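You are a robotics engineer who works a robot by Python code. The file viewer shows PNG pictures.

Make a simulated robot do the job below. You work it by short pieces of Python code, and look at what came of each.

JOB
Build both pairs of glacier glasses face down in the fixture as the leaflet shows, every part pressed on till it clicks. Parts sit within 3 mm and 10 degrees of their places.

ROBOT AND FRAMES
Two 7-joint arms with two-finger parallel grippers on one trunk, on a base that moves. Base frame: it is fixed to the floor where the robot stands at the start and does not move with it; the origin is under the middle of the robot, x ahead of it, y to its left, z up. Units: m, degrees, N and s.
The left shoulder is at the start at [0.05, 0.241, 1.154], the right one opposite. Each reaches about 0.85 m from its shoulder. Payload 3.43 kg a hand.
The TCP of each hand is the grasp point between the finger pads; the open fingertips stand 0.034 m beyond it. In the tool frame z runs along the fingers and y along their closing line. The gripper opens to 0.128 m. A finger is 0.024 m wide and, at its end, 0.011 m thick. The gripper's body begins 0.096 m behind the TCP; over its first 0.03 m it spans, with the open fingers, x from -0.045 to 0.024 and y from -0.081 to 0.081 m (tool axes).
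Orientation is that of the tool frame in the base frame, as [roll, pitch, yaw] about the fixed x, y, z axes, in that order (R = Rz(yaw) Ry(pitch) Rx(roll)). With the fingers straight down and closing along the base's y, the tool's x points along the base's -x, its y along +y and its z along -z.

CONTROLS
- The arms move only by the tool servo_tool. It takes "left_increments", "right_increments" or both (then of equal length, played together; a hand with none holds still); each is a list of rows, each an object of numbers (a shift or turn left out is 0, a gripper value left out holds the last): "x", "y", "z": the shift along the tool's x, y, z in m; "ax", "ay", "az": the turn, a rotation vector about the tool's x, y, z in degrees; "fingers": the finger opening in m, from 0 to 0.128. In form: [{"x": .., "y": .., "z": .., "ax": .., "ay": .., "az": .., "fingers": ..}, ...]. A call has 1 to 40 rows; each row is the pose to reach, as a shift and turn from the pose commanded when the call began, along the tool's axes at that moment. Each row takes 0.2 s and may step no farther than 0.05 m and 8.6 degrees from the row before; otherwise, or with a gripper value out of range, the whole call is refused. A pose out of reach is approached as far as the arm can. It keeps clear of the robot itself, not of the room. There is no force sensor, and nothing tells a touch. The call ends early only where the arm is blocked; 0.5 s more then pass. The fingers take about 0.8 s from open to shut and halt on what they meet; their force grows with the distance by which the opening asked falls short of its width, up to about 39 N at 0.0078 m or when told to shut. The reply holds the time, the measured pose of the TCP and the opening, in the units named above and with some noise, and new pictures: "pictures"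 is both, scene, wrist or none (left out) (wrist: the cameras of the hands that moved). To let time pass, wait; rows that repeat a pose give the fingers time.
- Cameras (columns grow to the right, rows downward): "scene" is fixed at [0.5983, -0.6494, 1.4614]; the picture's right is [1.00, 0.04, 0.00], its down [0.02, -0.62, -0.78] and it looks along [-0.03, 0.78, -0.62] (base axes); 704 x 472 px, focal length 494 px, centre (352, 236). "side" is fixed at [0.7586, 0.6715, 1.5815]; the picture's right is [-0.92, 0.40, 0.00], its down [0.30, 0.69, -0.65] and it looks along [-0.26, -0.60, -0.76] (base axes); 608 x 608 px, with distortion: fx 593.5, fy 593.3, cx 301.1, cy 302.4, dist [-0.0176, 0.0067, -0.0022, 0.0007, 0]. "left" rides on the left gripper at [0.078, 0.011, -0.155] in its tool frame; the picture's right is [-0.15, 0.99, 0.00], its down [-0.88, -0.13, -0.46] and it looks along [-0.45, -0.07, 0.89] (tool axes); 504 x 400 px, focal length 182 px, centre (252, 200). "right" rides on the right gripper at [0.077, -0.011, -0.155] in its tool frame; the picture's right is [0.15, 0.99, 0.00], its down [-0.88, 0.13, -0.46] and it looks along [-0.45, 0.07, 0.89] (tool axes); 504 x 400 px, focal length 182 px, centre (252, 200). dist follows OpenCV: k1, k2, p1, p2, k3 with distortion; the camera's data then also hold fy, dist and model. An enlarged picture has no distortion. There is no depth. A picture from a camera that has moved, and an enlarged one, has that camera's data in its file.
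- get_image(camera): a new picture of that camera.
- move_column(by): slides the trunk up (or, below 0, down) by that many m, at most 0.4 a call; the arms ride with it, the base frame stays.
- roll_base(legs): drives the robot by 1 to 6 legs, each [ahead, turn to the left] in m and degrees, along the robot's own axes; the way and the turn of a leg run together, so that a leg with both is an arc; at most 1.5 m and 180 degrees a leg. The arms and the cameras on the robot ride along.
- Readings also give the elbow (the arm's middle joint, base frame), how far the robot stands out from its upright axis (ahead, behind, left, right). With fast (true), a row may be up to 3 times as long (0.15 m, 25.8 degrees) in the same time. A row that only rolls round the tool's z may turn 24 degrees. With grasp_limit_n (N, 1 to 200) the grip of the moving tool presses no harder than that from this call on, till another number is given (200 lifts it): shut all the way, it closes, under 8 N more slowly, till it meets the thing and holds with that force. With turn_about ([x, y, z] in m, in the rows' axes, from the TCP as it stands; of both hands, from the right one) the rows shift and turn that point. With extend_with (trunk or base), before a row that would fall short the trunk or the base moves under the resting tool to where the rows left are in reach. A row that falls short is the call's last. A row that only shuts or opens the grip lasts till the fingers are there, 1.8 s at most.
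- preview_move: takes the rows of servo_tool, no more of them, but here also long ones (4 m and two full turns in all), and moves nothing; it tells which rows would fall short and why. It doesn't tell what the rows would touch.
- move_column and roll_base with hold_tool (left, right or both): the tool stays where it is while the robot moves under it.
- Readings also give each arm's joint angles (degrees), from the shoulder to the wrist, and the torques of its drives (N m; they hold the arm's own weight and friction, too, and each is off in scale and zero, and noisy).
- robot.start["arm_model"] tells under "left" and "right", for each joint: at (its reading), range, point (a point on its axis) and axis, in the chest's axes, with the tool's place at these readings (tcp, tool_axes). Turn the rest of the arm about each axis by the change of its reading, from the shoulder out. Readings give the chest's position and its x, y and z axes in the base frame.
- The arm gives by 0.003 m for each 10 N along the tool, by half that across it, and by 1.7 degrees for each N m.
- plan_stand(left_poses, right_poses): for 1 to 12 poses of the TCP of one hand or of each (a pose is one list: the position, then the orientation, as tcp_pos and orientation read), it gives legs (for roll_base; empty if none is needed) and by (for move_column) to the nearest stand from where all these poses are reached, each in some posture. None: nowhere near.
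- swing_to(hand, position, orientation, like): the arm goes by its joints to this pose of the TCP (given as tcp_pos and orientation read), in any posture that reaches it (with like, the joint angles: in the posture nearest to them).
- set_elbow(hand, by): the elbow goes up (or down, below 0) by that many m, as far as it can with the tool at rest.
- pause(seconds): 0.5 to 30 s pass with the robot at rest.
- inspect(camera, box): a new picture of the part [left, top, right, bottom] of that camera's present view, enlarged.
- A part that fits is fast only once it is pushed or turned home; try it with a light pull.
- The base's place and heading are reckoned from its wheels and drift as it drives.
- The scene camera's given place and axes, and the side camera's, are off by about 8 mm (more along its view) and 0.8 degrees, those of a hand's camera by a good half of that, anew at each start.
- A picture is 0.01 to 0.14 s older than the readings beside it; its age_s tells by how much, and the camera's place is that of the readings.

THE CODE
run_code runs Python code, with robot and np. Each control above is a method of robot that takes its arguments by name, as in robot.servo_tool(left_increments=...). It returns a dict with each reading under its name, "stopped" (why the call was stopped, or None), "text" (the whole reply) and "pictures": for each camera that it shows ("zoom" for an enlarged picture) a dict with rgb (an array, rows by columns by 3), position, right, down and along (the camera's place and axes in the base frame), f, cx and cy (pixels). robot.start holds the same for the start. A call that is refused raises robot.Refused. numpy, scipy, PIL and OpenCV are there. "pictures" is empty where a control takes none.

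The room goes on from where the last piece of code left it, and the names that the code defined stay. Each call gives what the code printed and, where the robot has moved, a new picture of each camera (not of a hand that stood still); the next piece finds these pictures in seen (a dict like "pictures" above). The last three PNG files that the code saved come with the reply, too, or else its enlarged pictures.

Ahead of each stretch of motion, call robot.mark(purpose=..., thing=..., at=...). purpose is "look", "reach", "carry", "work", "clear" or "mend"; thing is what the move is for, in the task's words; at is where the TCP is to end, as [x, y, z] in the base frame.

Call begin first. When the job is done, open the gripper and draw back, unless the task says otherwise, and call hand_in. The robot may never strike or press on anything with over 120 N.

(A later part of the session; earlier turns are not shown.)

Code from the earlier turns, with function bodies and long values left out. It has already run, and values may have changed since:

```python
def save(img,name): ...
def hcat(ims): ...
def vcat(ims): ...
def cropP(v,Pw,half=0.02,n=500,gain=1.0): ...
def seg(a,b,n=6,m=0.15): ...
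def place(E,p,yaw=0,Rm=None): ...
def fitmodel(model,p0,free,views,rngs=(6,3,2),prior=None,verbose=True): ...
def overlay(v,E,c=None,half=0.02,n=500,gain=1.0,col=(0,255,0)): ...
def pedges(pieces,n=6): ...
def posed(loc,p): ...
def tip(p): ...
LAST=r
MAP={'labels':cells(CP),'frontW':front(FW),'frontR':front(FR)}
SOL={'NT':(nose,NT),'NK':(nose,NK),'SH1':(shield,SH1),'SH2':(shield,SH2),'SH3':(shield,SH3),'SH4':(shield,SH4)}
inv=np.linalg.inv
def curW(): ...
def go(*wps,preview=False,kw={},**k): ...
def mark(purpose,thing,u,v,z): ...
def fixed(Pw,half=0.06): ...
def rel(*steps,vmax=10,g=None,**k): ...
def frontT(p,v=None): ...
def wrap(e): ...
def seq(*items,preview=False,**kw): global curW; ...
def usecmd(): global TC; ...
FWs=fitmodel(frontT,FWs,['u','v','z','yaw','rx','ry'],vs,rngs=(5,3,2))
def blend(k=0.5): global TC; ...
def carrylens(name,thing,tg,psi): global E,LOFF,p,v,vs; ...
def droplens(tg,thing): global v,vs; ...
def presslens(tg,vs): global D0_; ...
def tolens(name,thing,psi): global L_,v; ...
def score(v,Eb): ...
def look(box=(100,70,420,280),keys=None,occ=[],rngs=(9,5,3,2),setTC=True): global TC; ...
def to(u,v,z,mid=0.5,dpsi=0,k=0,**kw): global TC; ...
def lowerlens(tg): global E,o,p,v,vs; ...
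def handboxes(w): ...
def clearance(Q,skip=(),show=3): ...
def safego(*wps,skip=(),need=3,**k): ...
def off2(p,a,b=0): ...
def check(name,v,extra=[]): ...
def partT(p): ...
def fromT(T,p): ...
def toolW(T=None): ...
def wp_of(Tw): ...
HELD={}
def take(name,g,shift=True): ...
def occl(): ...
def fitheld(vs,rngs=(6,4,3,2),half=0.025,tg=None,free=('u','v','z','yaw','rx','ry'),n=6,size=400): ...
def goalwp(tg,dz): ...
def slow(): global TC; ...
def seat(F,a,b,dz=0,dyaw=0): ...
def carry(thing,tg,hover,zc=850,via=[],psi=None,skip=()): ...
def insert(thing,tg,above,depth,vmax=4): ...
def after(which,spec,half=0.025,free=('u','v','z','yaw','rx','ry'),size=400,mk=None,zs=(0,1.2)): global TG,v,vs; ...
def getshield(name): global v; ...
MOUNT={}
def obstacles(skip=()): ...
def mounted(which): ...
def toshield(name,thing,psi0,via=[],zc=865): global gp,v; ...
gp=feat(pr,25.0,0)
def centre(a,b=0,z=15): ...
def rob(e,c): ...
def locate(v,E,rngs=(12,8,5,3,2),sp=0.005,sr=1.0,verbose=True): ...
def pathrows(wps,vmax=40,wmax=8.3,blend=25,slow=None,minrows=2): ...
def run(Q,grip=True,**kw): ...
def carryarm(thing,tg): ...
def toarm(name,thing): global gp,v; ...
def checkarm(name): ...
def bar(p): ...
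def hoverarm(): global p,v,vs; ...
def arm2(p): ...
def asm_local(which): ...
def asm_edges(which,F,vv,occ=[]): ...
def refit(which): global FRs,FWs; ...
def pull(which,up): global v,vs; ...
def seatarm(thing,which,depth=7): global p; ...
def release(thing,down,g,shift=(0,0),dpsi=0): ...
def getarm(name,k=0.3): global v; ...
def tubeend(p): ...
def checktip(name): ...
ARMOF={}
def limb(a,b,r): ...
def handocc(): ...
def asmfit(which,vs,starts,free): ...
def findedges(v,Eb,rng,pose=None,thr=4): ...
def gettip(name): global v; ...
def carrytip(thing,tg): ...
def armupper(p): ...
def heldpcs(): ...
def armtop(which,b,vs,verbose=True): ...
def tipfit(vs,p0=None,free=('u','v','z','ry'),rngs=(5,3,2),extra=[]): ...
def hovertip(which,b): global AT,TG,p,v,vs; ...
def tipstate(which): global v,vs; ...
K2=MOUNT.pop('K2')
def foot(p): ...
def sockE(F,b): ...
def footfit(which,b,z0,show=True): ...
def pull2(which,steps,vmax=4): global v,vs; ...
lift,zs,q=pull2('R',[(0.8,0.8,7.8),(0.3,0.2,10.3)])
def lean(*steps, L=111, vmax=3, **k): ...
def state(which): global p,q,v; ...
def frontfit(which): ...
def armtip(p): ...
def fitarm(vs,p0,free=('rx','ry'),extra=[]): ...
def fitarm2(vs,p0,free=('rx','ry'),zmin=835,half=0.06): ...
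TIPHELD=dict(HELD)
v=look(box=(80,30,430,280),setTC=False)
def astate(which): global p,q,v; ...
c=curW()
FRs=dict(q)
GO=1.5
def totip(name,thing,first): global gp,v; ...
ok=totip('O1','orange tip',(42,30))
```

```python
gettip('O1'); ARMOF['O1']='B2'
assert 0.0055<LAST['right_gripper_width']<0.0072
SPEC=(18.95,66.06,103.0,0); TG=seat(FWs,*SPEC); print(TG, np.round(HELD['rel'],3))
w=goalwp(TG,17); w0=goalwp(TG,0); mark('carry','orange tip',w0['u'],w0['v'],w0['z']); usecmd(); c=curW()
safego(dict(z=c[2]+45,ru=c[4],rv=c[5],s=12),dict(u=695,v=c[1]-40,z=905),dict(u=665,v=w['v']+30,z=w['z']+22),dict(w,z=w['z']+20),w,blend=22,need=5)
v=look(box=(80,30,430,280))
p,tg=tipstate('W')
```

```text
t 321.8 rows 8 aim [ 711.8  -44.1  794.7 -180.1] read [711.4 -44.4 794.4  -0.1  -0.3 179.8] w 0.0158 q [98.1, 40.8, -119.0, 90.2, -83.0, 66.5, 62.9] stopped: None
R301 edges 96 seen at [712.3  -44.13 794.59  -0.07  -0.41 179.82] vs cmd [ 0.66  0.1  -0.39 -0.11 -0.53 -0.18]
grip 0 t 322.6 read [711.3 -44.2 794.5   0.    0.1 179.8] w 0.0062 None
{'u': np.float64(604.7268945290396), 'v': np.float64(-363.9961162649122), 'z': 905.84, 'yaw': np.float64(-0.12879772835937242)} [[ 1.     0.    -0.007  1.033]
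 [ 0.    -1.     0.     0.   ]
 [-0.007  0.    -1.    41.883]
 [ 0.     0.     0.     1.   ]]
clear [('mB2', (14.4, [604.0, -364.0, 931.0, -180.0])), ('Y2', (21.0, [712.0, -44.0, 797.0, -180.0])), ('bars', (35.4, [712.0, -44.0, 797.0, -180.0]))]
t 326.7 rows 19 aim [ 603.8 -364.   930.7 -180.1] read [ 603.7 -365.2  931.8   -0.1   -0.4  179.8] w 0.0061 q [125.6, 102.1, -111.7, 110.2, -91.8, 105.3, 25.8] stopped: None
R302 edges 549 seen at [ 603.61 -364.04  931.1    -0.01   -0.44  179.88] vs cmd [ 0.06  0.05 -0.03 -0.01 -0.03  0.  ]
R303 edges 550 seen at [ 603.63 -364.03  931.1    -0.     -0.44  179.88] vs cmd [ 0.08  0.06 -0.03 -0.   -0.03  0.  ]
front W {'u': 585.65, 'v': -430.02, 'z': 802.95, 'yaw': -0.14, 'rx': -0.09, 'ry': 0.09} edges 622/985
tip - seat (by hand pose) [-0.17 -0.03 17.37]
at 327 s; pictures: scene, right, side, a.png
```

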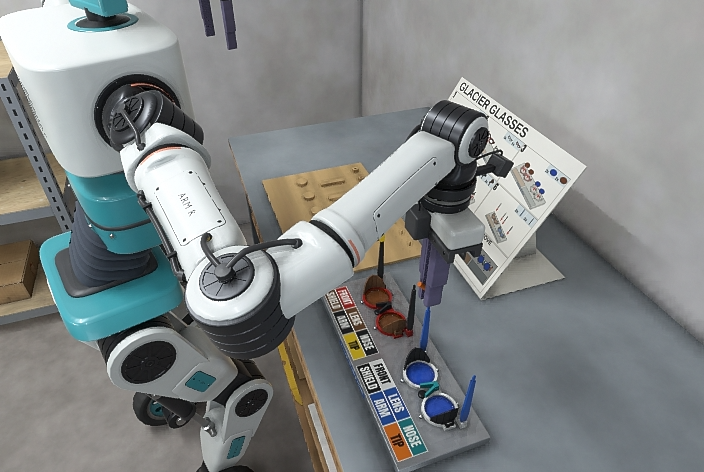

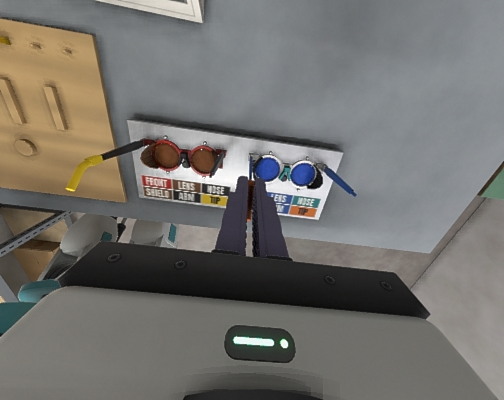

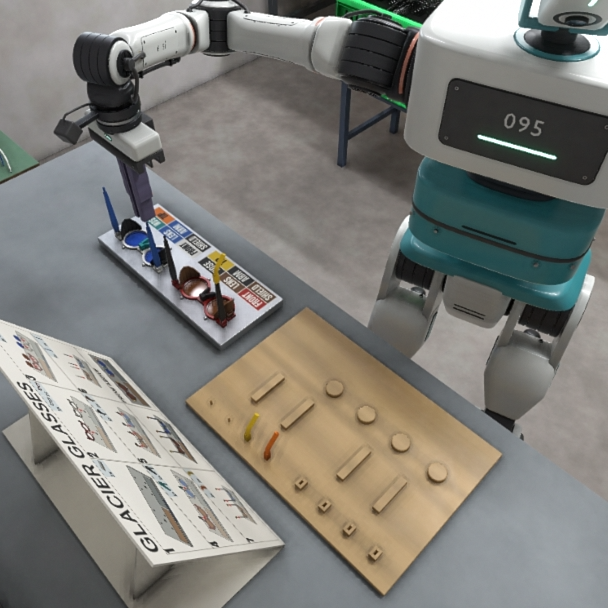

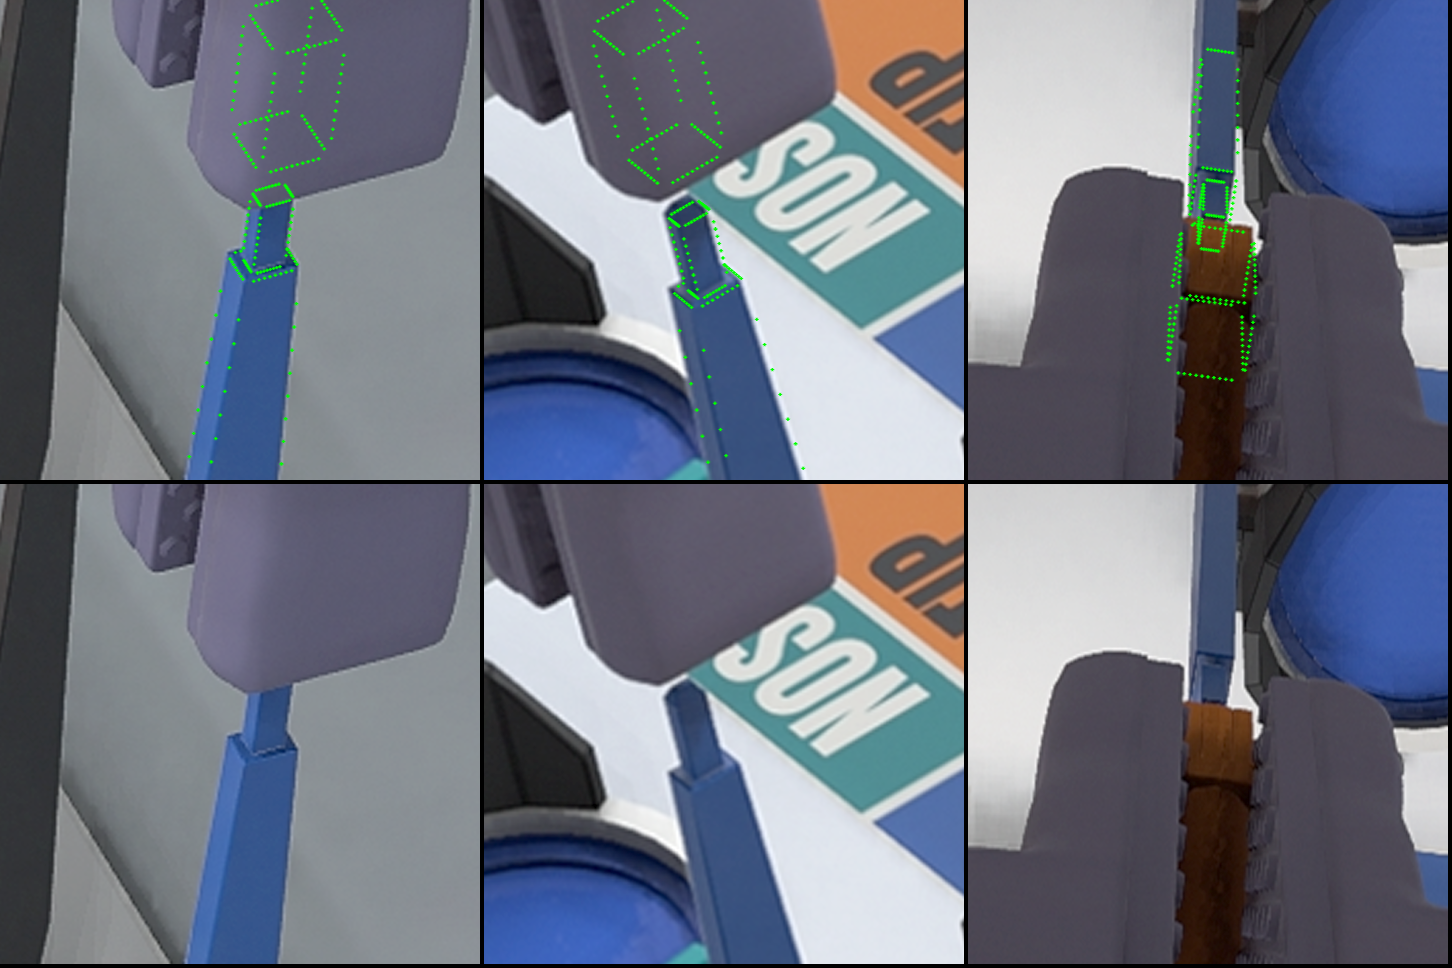

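```python
vs=fixed((TG['u']-8,TG['v'],945),0.04)+[v]
p=fromT(toolW()@HELD['rel'],HELD['p'])
et=np.vstack([pedges(posed(tip(p),p),10),tubeend(p)])
save(vcat([hcat([overlay(vv,et,(TG['u']-8,TG['v'],945),0.032,560,1.6) for vv in vs]),hcat([cropP(vv,np.array([TG['u']-8,TG['v'],945])/1000,0.032,560,1.8)[0] for vv in vs])]),'a.png')
```

```text
at 327 s; pictures: a.png
```

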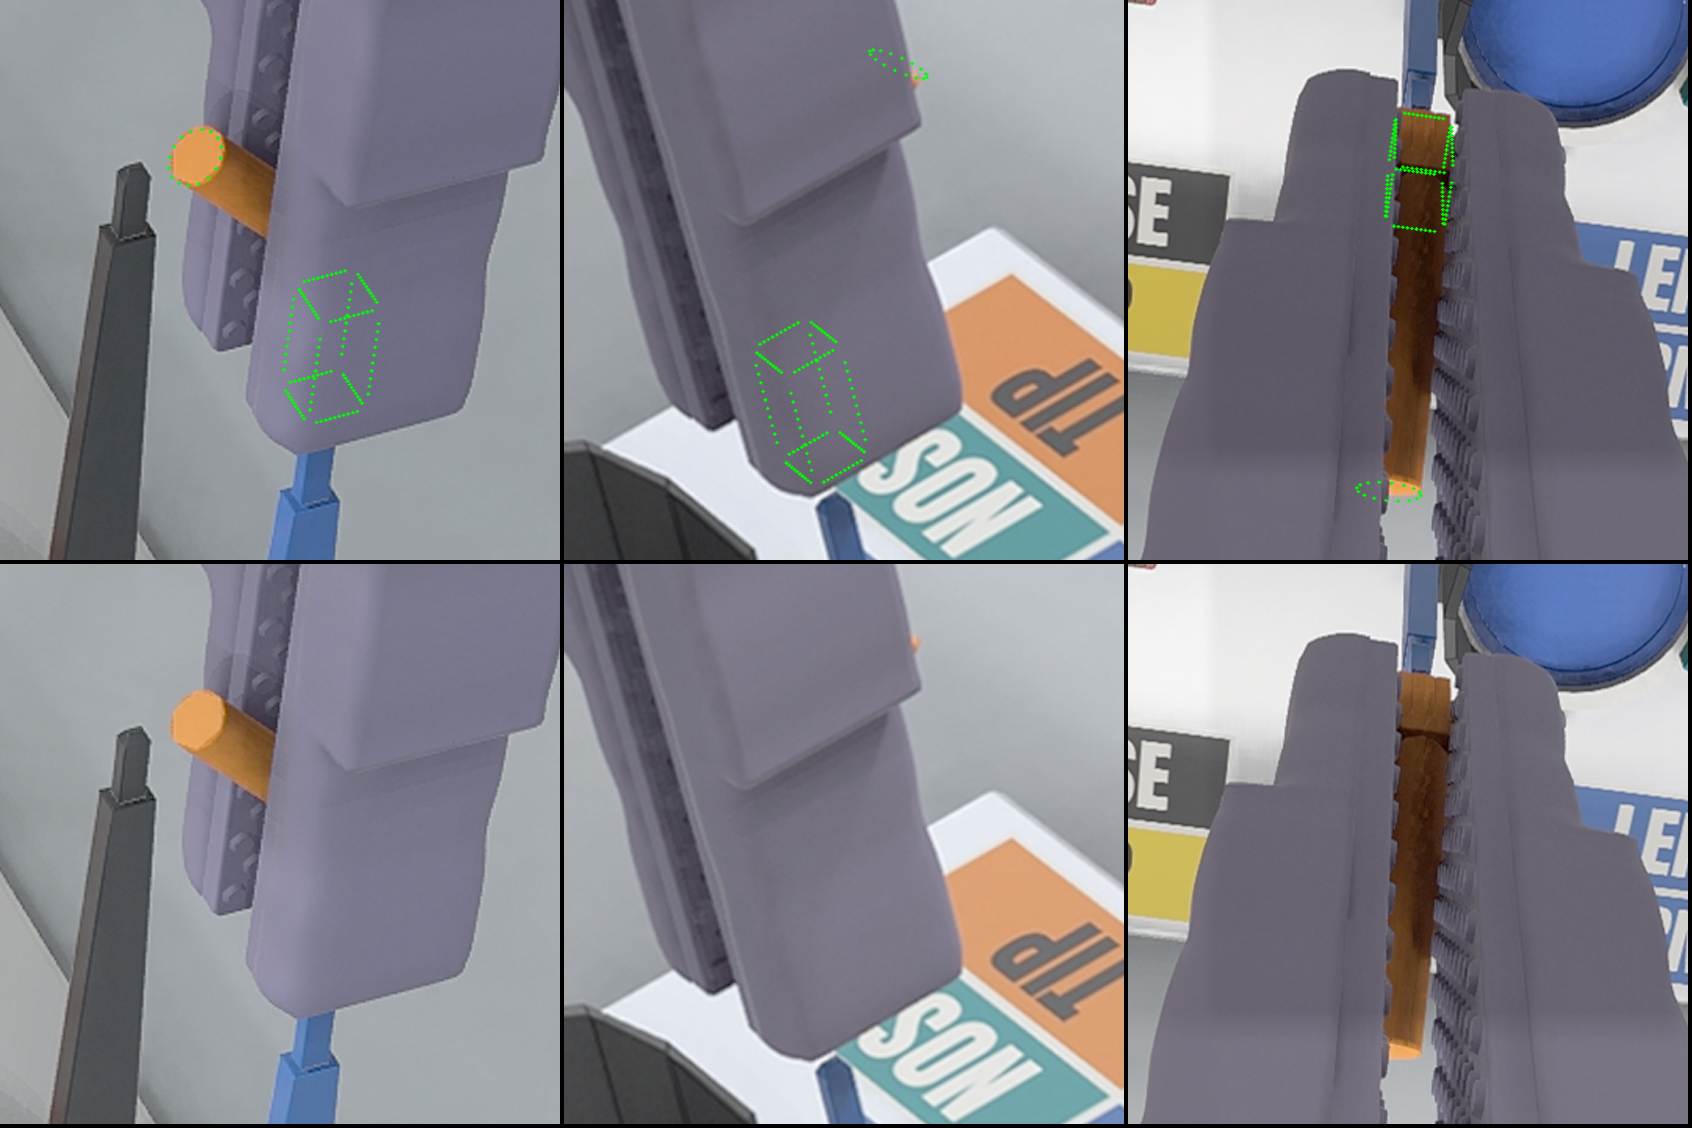

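```python
c0=(p['u']+2,p['v'],p['z']+4)
save(hcat([overlay(v,et,c0,0.009,600,1.9),cropP(v,np.array(c0)/1000,0.009,600,1.9)[0]]),'a.png')
q2,model,sc=tipfit(vs,free=('u','v','z','ry')); print({k:round(float(q2[k]-p[k]),2) for k in('u','v','z','ry')},sc)
def base_e(p): return place(np.vstack([seg((3.75,-2.6,0),(3.75,2.6,0),10),seg((3.75,-2.6,16.6),(3.75,2.6,16.6),10)]),partT(p)[:3,3],Rm=partT(p)[:3,:3])
for sl in(slice(0,10),slice(10,20)):
    q3=fitmodel(lambda p,vv:base_e(p)[sl],p,['u'],[v],rngs=(9,6),verbose=False); print('edge du %.2f'%(q3['u']-p['u']))
AT=armtop('W',66.06,vs)
```

```text
{'u': 0.71, 'v': 0.28, 'z': -0.03, 'ry': -0.29} 46
edge du 0.71
edge du 0.46
arm top [ 604.87 -363.83  906.  ] vs front [0.11 0.18]
at 327 s; pictures: a.png
```

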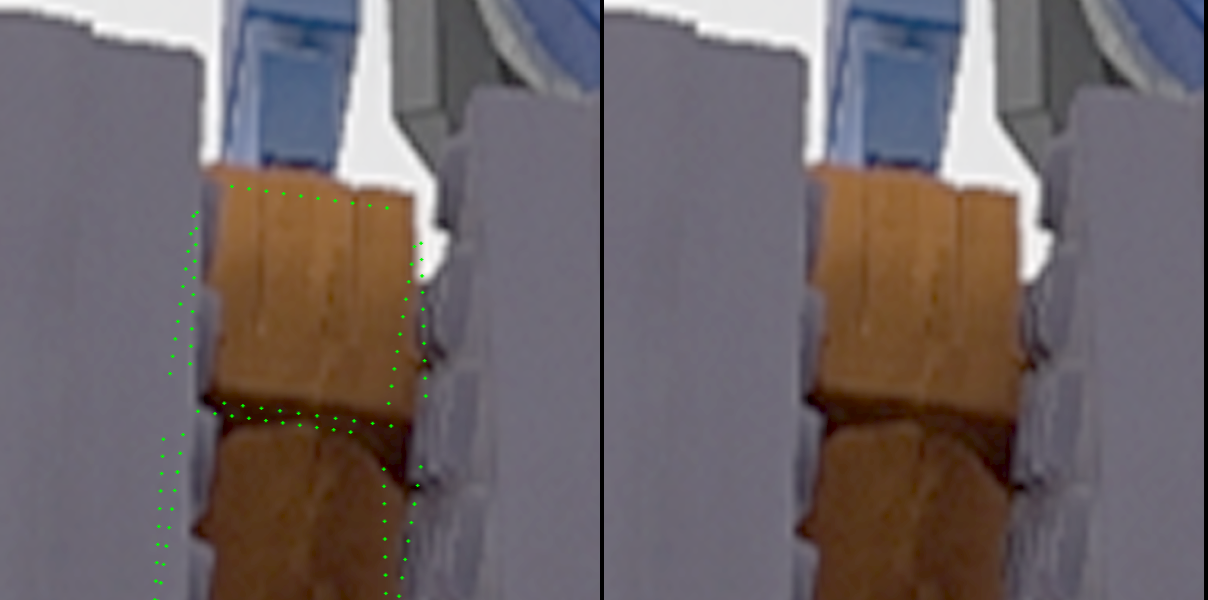

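```python
p=fromT(toolW()@HELD['rel'],HELD['p']); p=dict(p,u=p['u']+0.55,v=p['v']+0.1); HELD['rel']=inv(toolW())@partT(p)
TG=seat(FWs,*SPEC); SB=np.array([0.6,0.4,0])
def slide(thing,tg,stop=2.2):
    w=goalwp(tg,0); mark('work',thing,w['u'],w['v'],w['z']); slow()
    go(goalwp(tg,13),goalwp(tg,stop),vmax=4,blend=1)
def state(which):
    global v,q,p
    v=look(box=(80,30,430,280),setTC=False); q,vsf=frontfit(which); T=partT(q)
    s=(T@[18.95,SPEC[1],7.95,1])[:3]; top=(T@[18.95,SPEC[1],103,1])[:3]; p=fromT(toolW()@HELD['rel'],HELD['p']); t=np.array([p[k] for k in 'uvz'])
    print('socket',np.round(s,2),'tip - its place on the front',np.round(t-top,2),'arm tilt rx %.2f ry %.2f'%(-np.degrees((t-s)[1]/95),np.degrees((t-s)[0]/95)),'hand rx %.2f ry %.2f yaw %.2f'%(p['rx'],p['ry'],p['yaw']))
    vs2=fixed((s[0],s[1],812),0.02); vs3=fixed(top,0.02)
    save(vcat([hcat([cropP(vv,np.array([s[0],s[1],812])/1000,0.014,360,1.5)[0] for vv in vs2+[v]]),hcat([cropP(vv,top/1000,0.014,360,1.5)[0] for vv in vs3+[v]])]),'a.png')
slide('orange tip',TG)
state('W')
```

```text
t 328.2 rows 7 aim [ 603.2 -364.1  915.9 -180.1] read [ 603.4 -363.6  919.4   -0.1   -0.3  179.8] w 0.0061 q [128.9, 103.2, -116.6, 110.6, -93.6, 103.9, 25.5] stopped: None
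R307 edges 530 seen at [ 603.86 -363.54  919.43   -0.04   -0.27  179.9 ] vs cmd [ 1.22  0.97  3.5  -0.04  0.14  0.05]
front {'u': 585.79, 'v': -429.98, 'z': 803.28, 'yaw': -0.03, 'rx': -0.41, 'ry': 0.37} 626 950
socket [ 604.82 -363.87  810.64] tip - its place on the front [-0.03 -0.25  5.86] arm tilt rx -0.26 ry 0.35 hand rx 0.04 ry -0.14 yaw -0.10
at 328 s; pictures: scene, right, side, a.png
```

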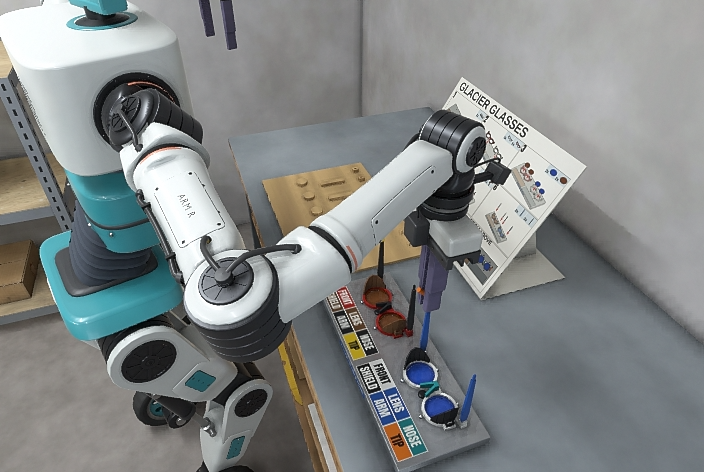

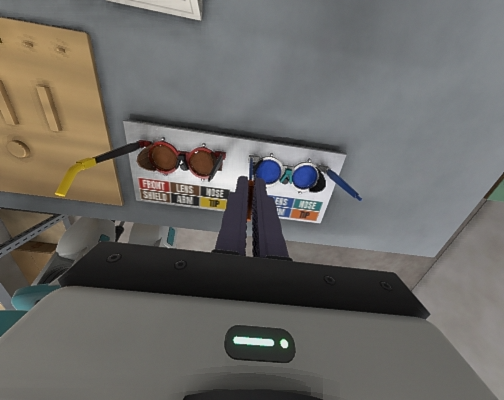

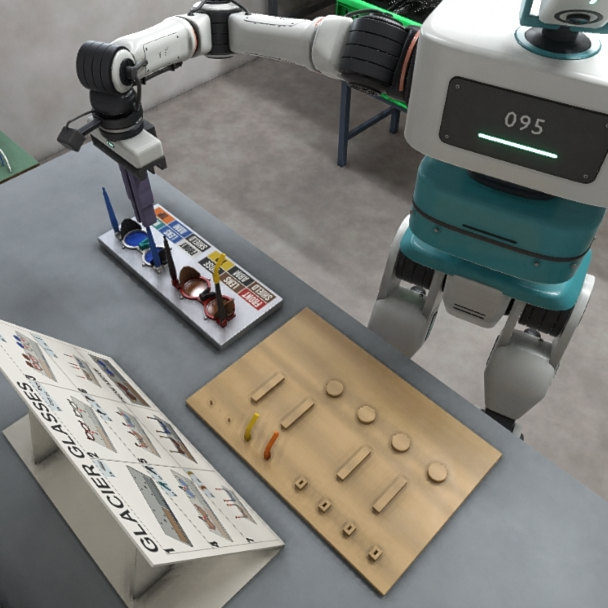

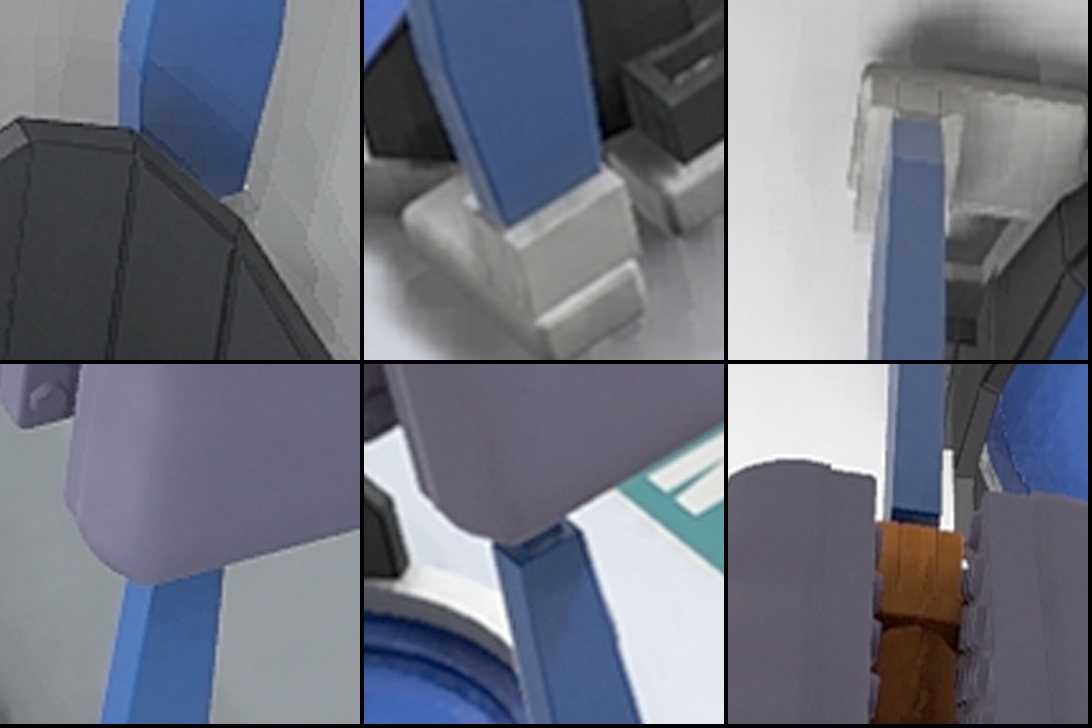

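```python
rel((-0.15,0.0,-2.6),vmax=1.2)
state('W')
```

```text
t 329.5 rows 6 aim [ 603.1 -364.1  913.3 -180.1] read [ 603.3 -362.8  918.    -0.1   -0.2  179.9] w 0.0061 q [128.7, 103.4, -116.6, 110.9, -93.7, 103.6, 25.6] stopped: None
R311 edges 521 seen at [ 603.32 -362.71  917.92    0.01   -0.2   179.98] vs cmd [0.84 1.8  4.59 0.01 0.21 0.12]
front {'u': 585.77, 'v': -429.96, 'z': 803.54, 'yaw': -0.02, 'rx': -0.74, 'ry': 0.25} 591 946
socket [ 604.78 -363.81  810.56] tip - its place on the front [-0.31 -0.02  4.44] arm tilt rx -0.72 ry 0.06 hand rx -0.01 ry -0.21 yaw -0.02
at 330 s; pictures: scene, side, a.png
```

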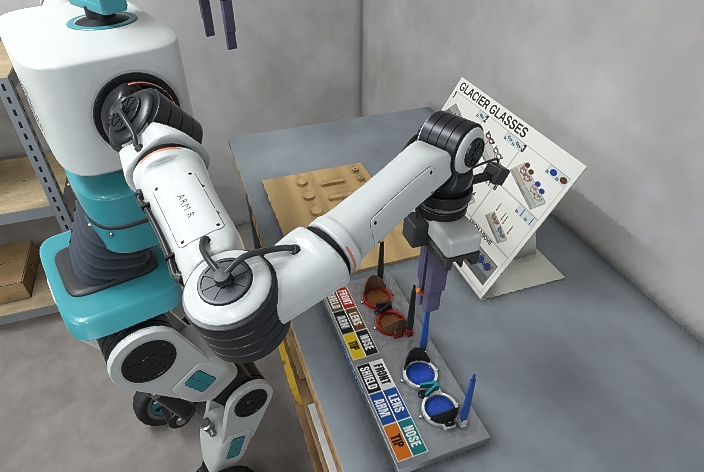

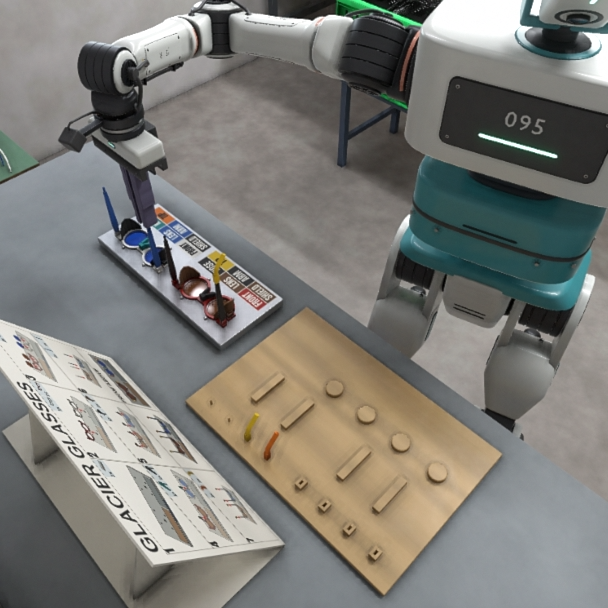

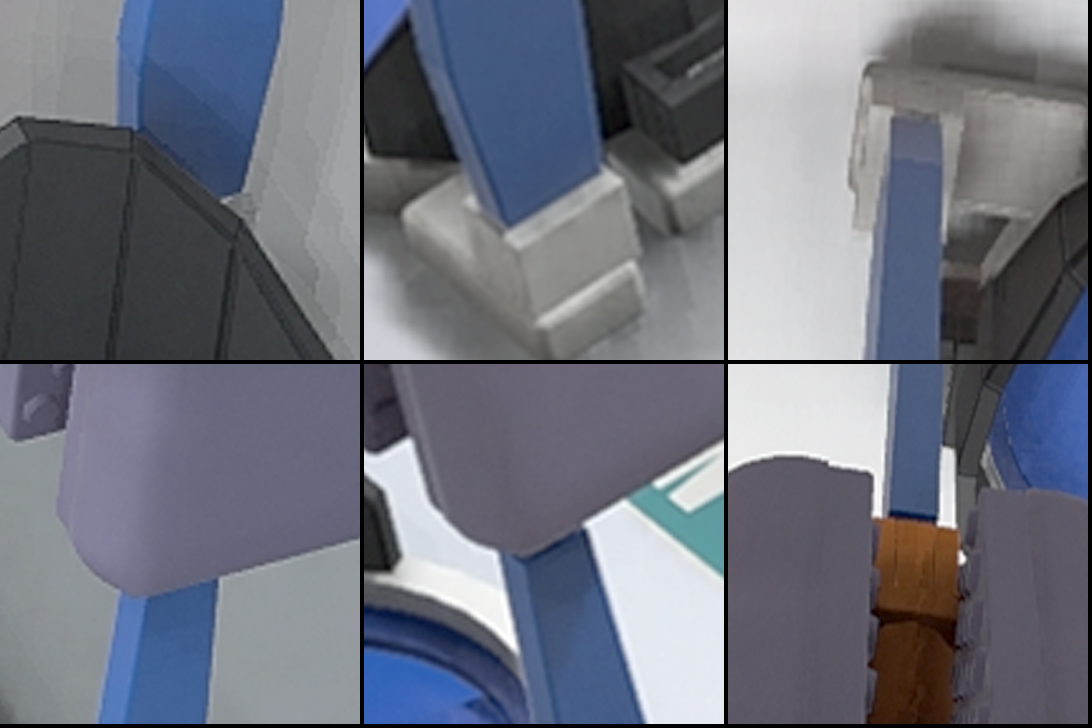

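```python
rel((0.1,-0.2,-4.0),vmax=1.5)
state('W')
```

```text
t 330.8 rows 6 aim [ 603.2 -364.3  909.3 -180.1] read [ 603.4 -363.5  914.5   -0.1   -0.2  179.9] w 0.0061 q [128.3, 103.5, -117.0, 110.7, -93.9, 102.9, 25.4] stopped: None
R315 edges 524 seen at [ 603.74 -363.38  914.31   -0.04   -0.2   179.95] vs cmd [ 1.16  1.32  4.98 -0.04  0.21  0.09]
front {'u': 585.78, 'v': -430.01, 'z': 803.36, 'yaw': -0.01, 'rx': -0.5, 'ry': 0.33} 614 945
socket [ 604.78 -363.89  810.62] tip - its place on the front [-0.03 -0.21  0.76] arm tilt rx -0.37 ry 0.31 hand rx 0.04 ry -0.21 yaw -0.05
at 331 s; pictures: scene, right, side, a.png
```

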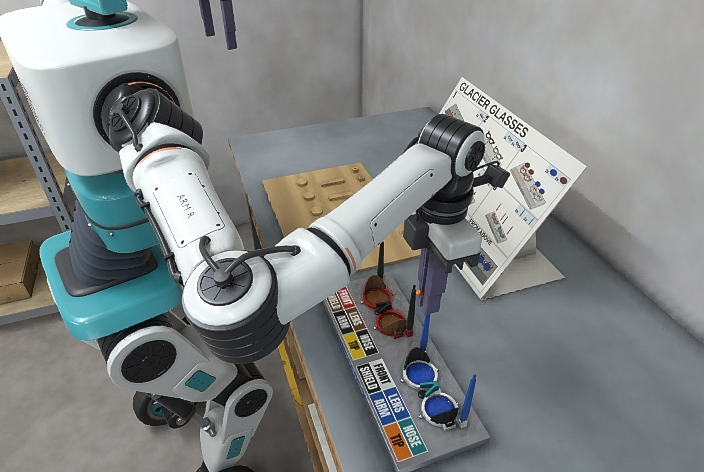

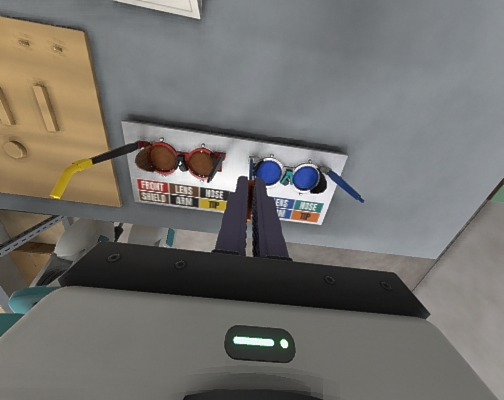

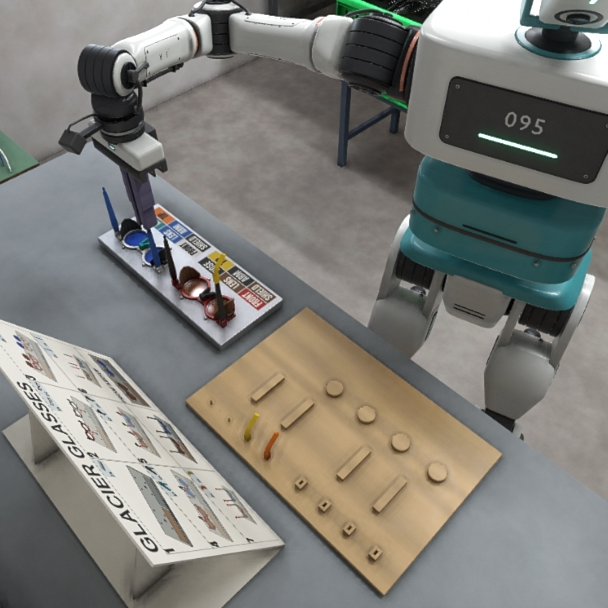

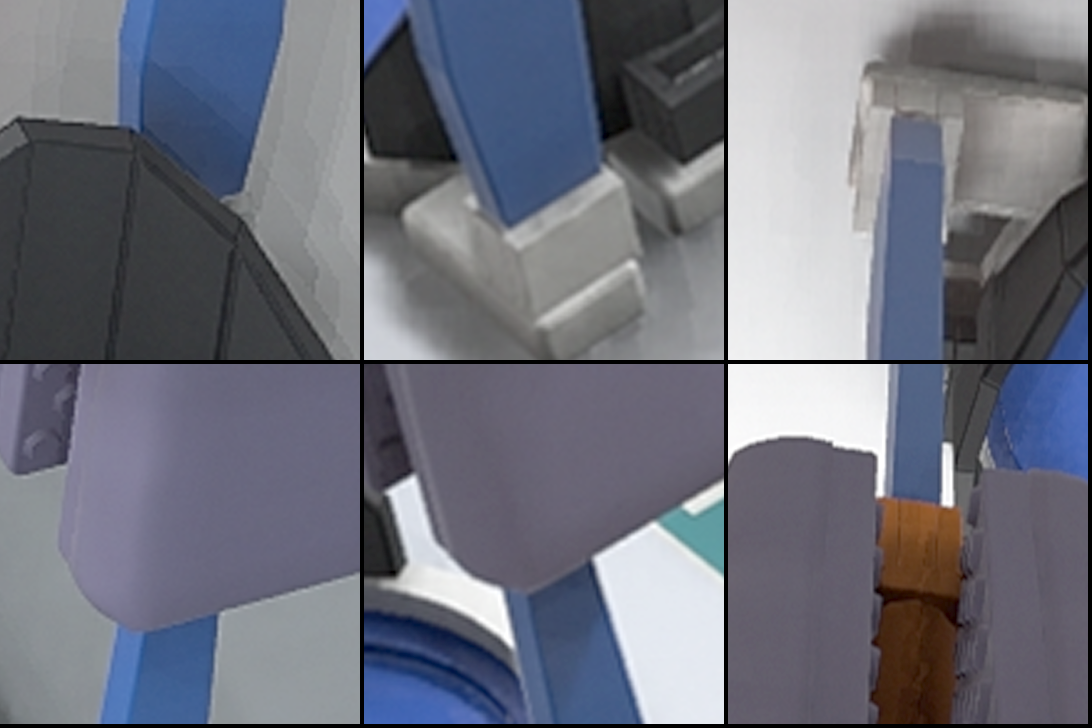

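```python
rel((0.0,0.1,-2.9),vmax=1.5)
state('W')
```

```text
t 331.9 rows 5 aim [ 603.2 -364.2  906.4 -180.1] read [ 603.9 -363.7  914.1   -0.1   -0.1  179.9] w 0.0061 q [128.1, 103.5, -117.0, 110.7, -94.0, 102.6, 25.4] stopped: None
R319 edges 507 seen at [ 604.41 -362.85  913.45   -0.03   -0.12 -180.  ] vs cmd [ 1.82  1.76  7.02 -0.03  0.3   0.15]
front {'u': 585.8, 'v': -429.99, 'z': 803.68, 'yaw': -0.02, 'rx': -0.82, 'ry': 0.62} 603 944
socket [ 604.86 -363.84  810.48] tip - its place on the front [ 0.08 -0.26  0.05] arm tilt rx -0.66 ry 0.67 hand rx 0.03 ry -0.30 yaw 0.00
at 332 s; pictures: scene, side, a.png
```

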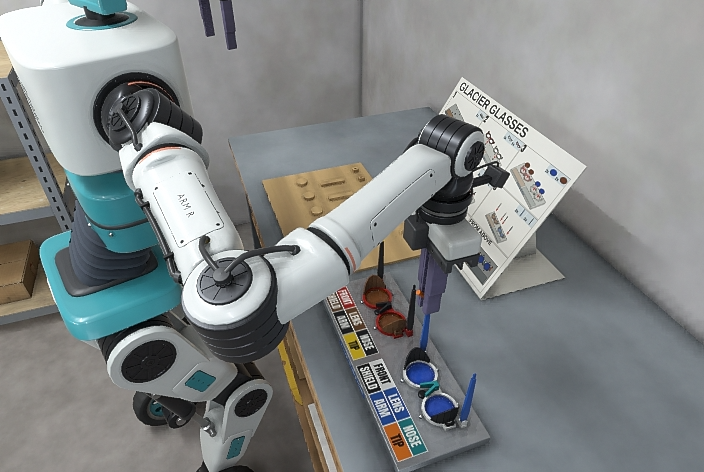

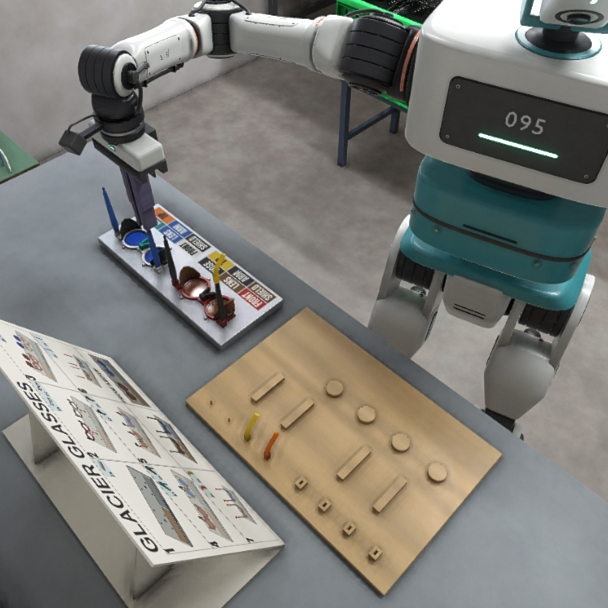

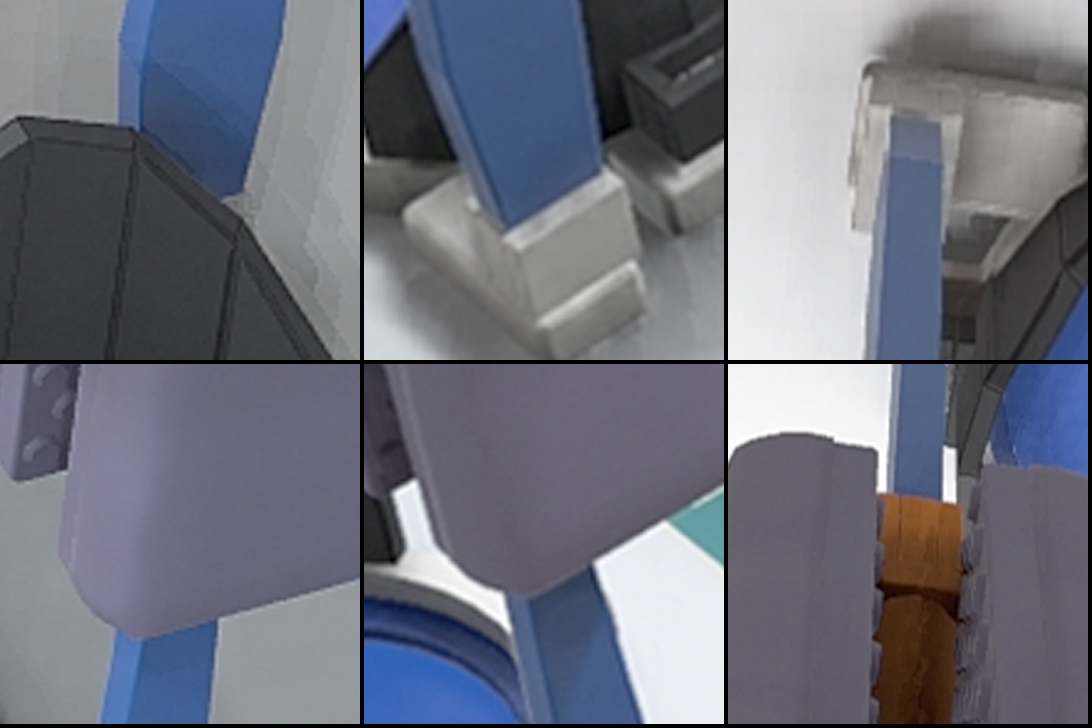

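```python
rel((-0.5,-0.2,-2.2),vmax=1.5)
state('W')
```

```text
t 333.0 rows 5 aim [ 602.7 -364.4  904.2 -180.1] read [ 603.9 -363.3  913.9   -0.2    0.2 -180. ] w 0.0061 q [128.0, 103.7, -116.9, 110.9, -94.1, 102.3, 25.3] stopped: None
R323 edges 493 seen at [ 604.26 -362.58  913.33   -0.03    0.15 -179.94] vs cmd [ 2.17  2.23  9.1  -0.03  0.56  0.2 ]
front {'u': 585.78, 'v': -430.0, 'z': 803.88, 'yaw': -0.04, 'rx': -1.04, 'ry': 0.69} 602 944
socket [ 604.86 -363.82  810.4 ] tip - its place on the front [-0.14 -0.37  0.03] arm tilt rx -0.81 ry 0.60 hand rx 0.03 ry -0.56 yaw 0.06
at 333 s; pictures: scene, side, a.png
```

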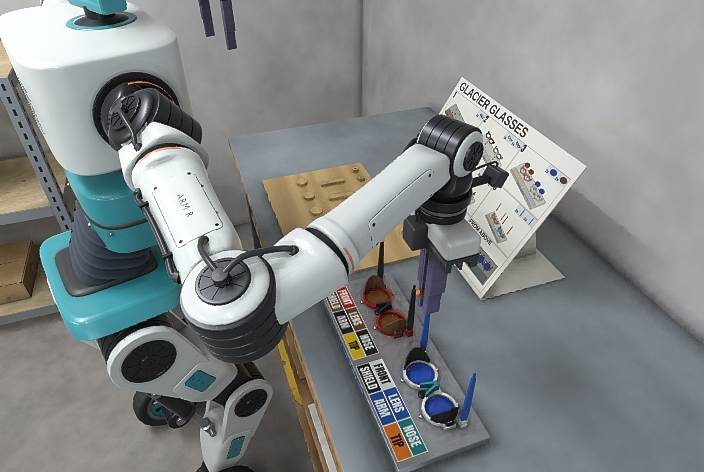

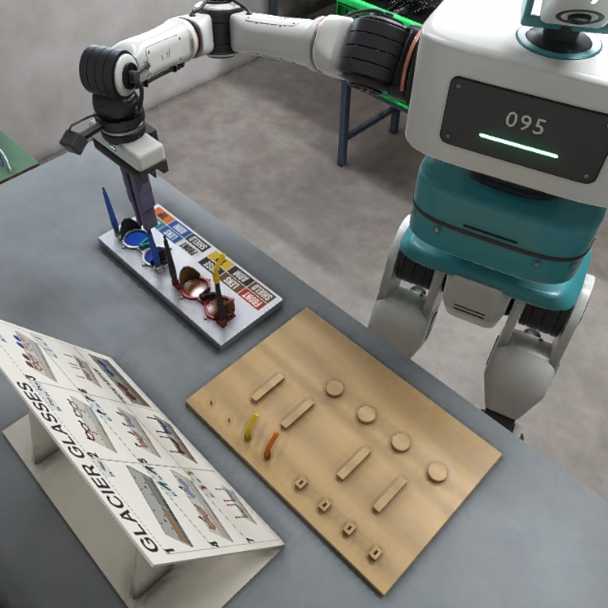

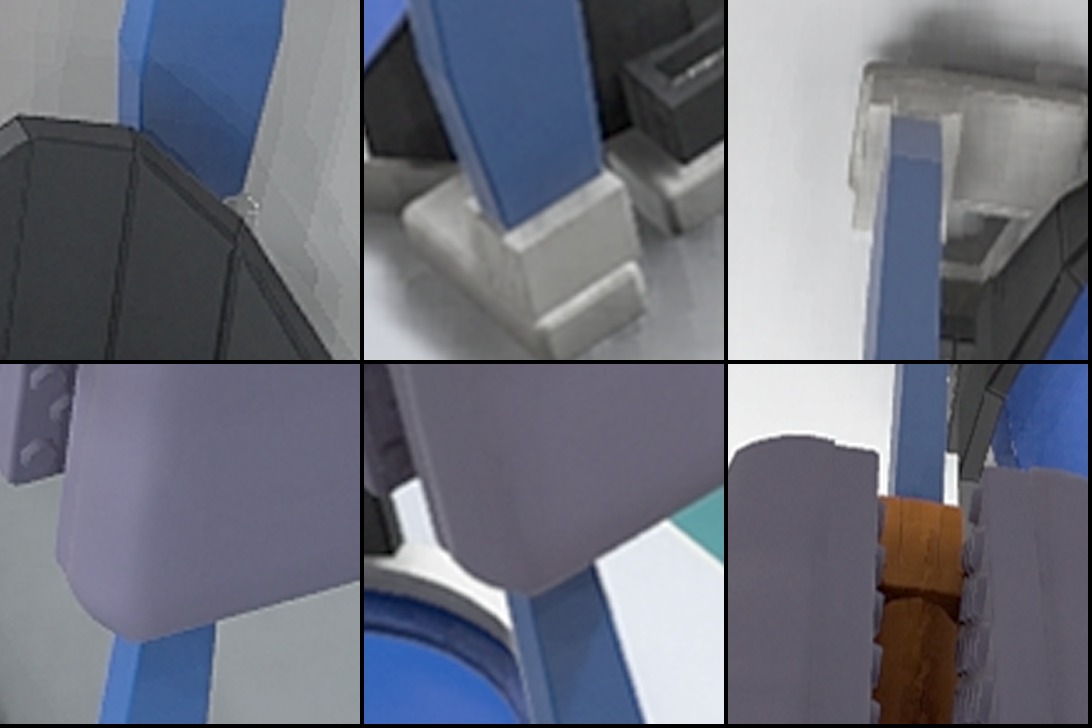

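```python
rel((1.0,1.1,9.4),vmax=3)
state('W')
```

```text
t 334.5 rows 7 aim [ 603.7 -363.3  913.6 -180.1] read [ 602.7 -363.8  914.5   -0.1   -0.4  179.8] w 0.0061 q [127.7, 103.3, -116.5, 110.7, -93.7, 102.9, 25.6] stopped: None
R327 edges 528 seen at [ 602.92 -363.75  914.28   -0.12   -0.26  179.81] vs cmd [-0.17 -0.04  0.65 -0.12  0.15 -0.05]
front {'u': 585.89, 'v': -429.75, 'z': 803.04, 'yaw': 0.04, 'rx': -0.16, 'ry': 0.06} 595 946
socket [ 604.8  -363.66  810.79] tip - its place on the front [-0.44 -0.24  0.56] arm tilt rx -0.01 ry -0.20 hand rx 0.12 ry -0.15 yaw -0.19
at 335 s; pictures: scene, side, a.png
```

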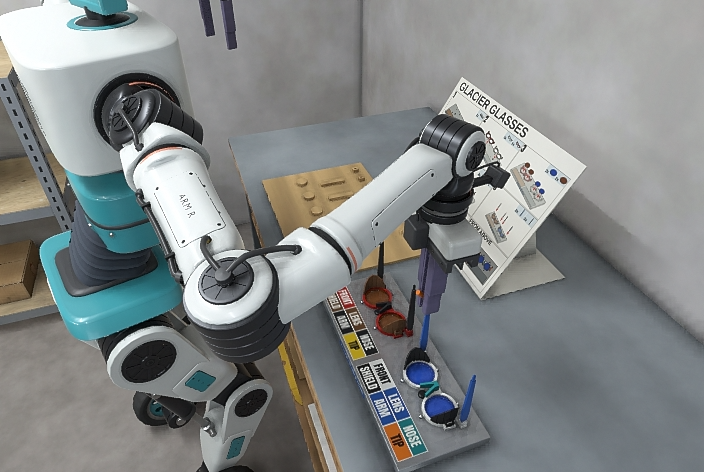

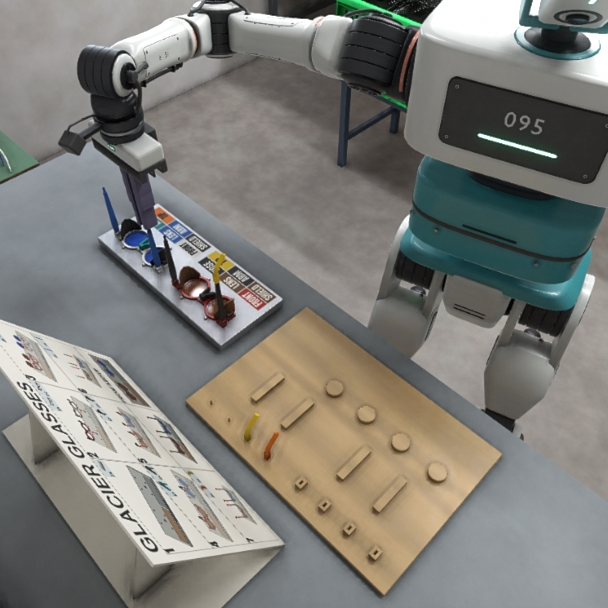

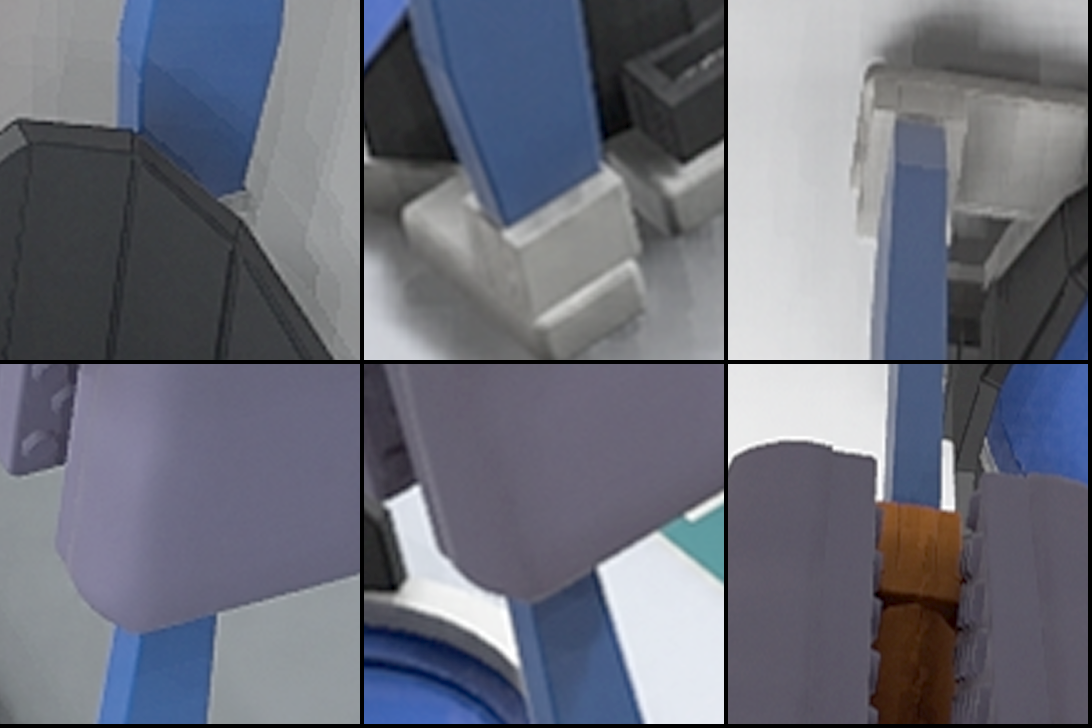

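```python
rel((0.2,0,2.2),vmax=2)
state('W')
```

```text
t 335.4 rows 4 aim [ 603.9 -363.3  915.8 -180.1] read [ 605.3 -364.1  916.    -0.2   -0.4  179.8] w 0.0061 q [127.7, 103.1, -116.2, 110.4, -93.5, 103.2, 25.5] stopped: None
R331 edges 465 seen at [ 603.54 -364.23  916.48   -0.17   -0.21  179.77] vs cmd [ 0.25 -0.52  0.65 -0.17  0.2  -0.09]
front {'u': 586.4, 'v': -428.88, 'z': 802.98, 'yaw': -0.1, 'rx': -0.07, 'ry': 0.15} 583 942
socket [ 605.48 -362.85  810.8 ] tip - its place on the front [-0.64 -1.38  2.76] arm tilt rx 0.76 ry -0.24 hand rx 0.17 ry -0.20 yaw -0.23
at 335 s; pictures: scene, side, a.png
```

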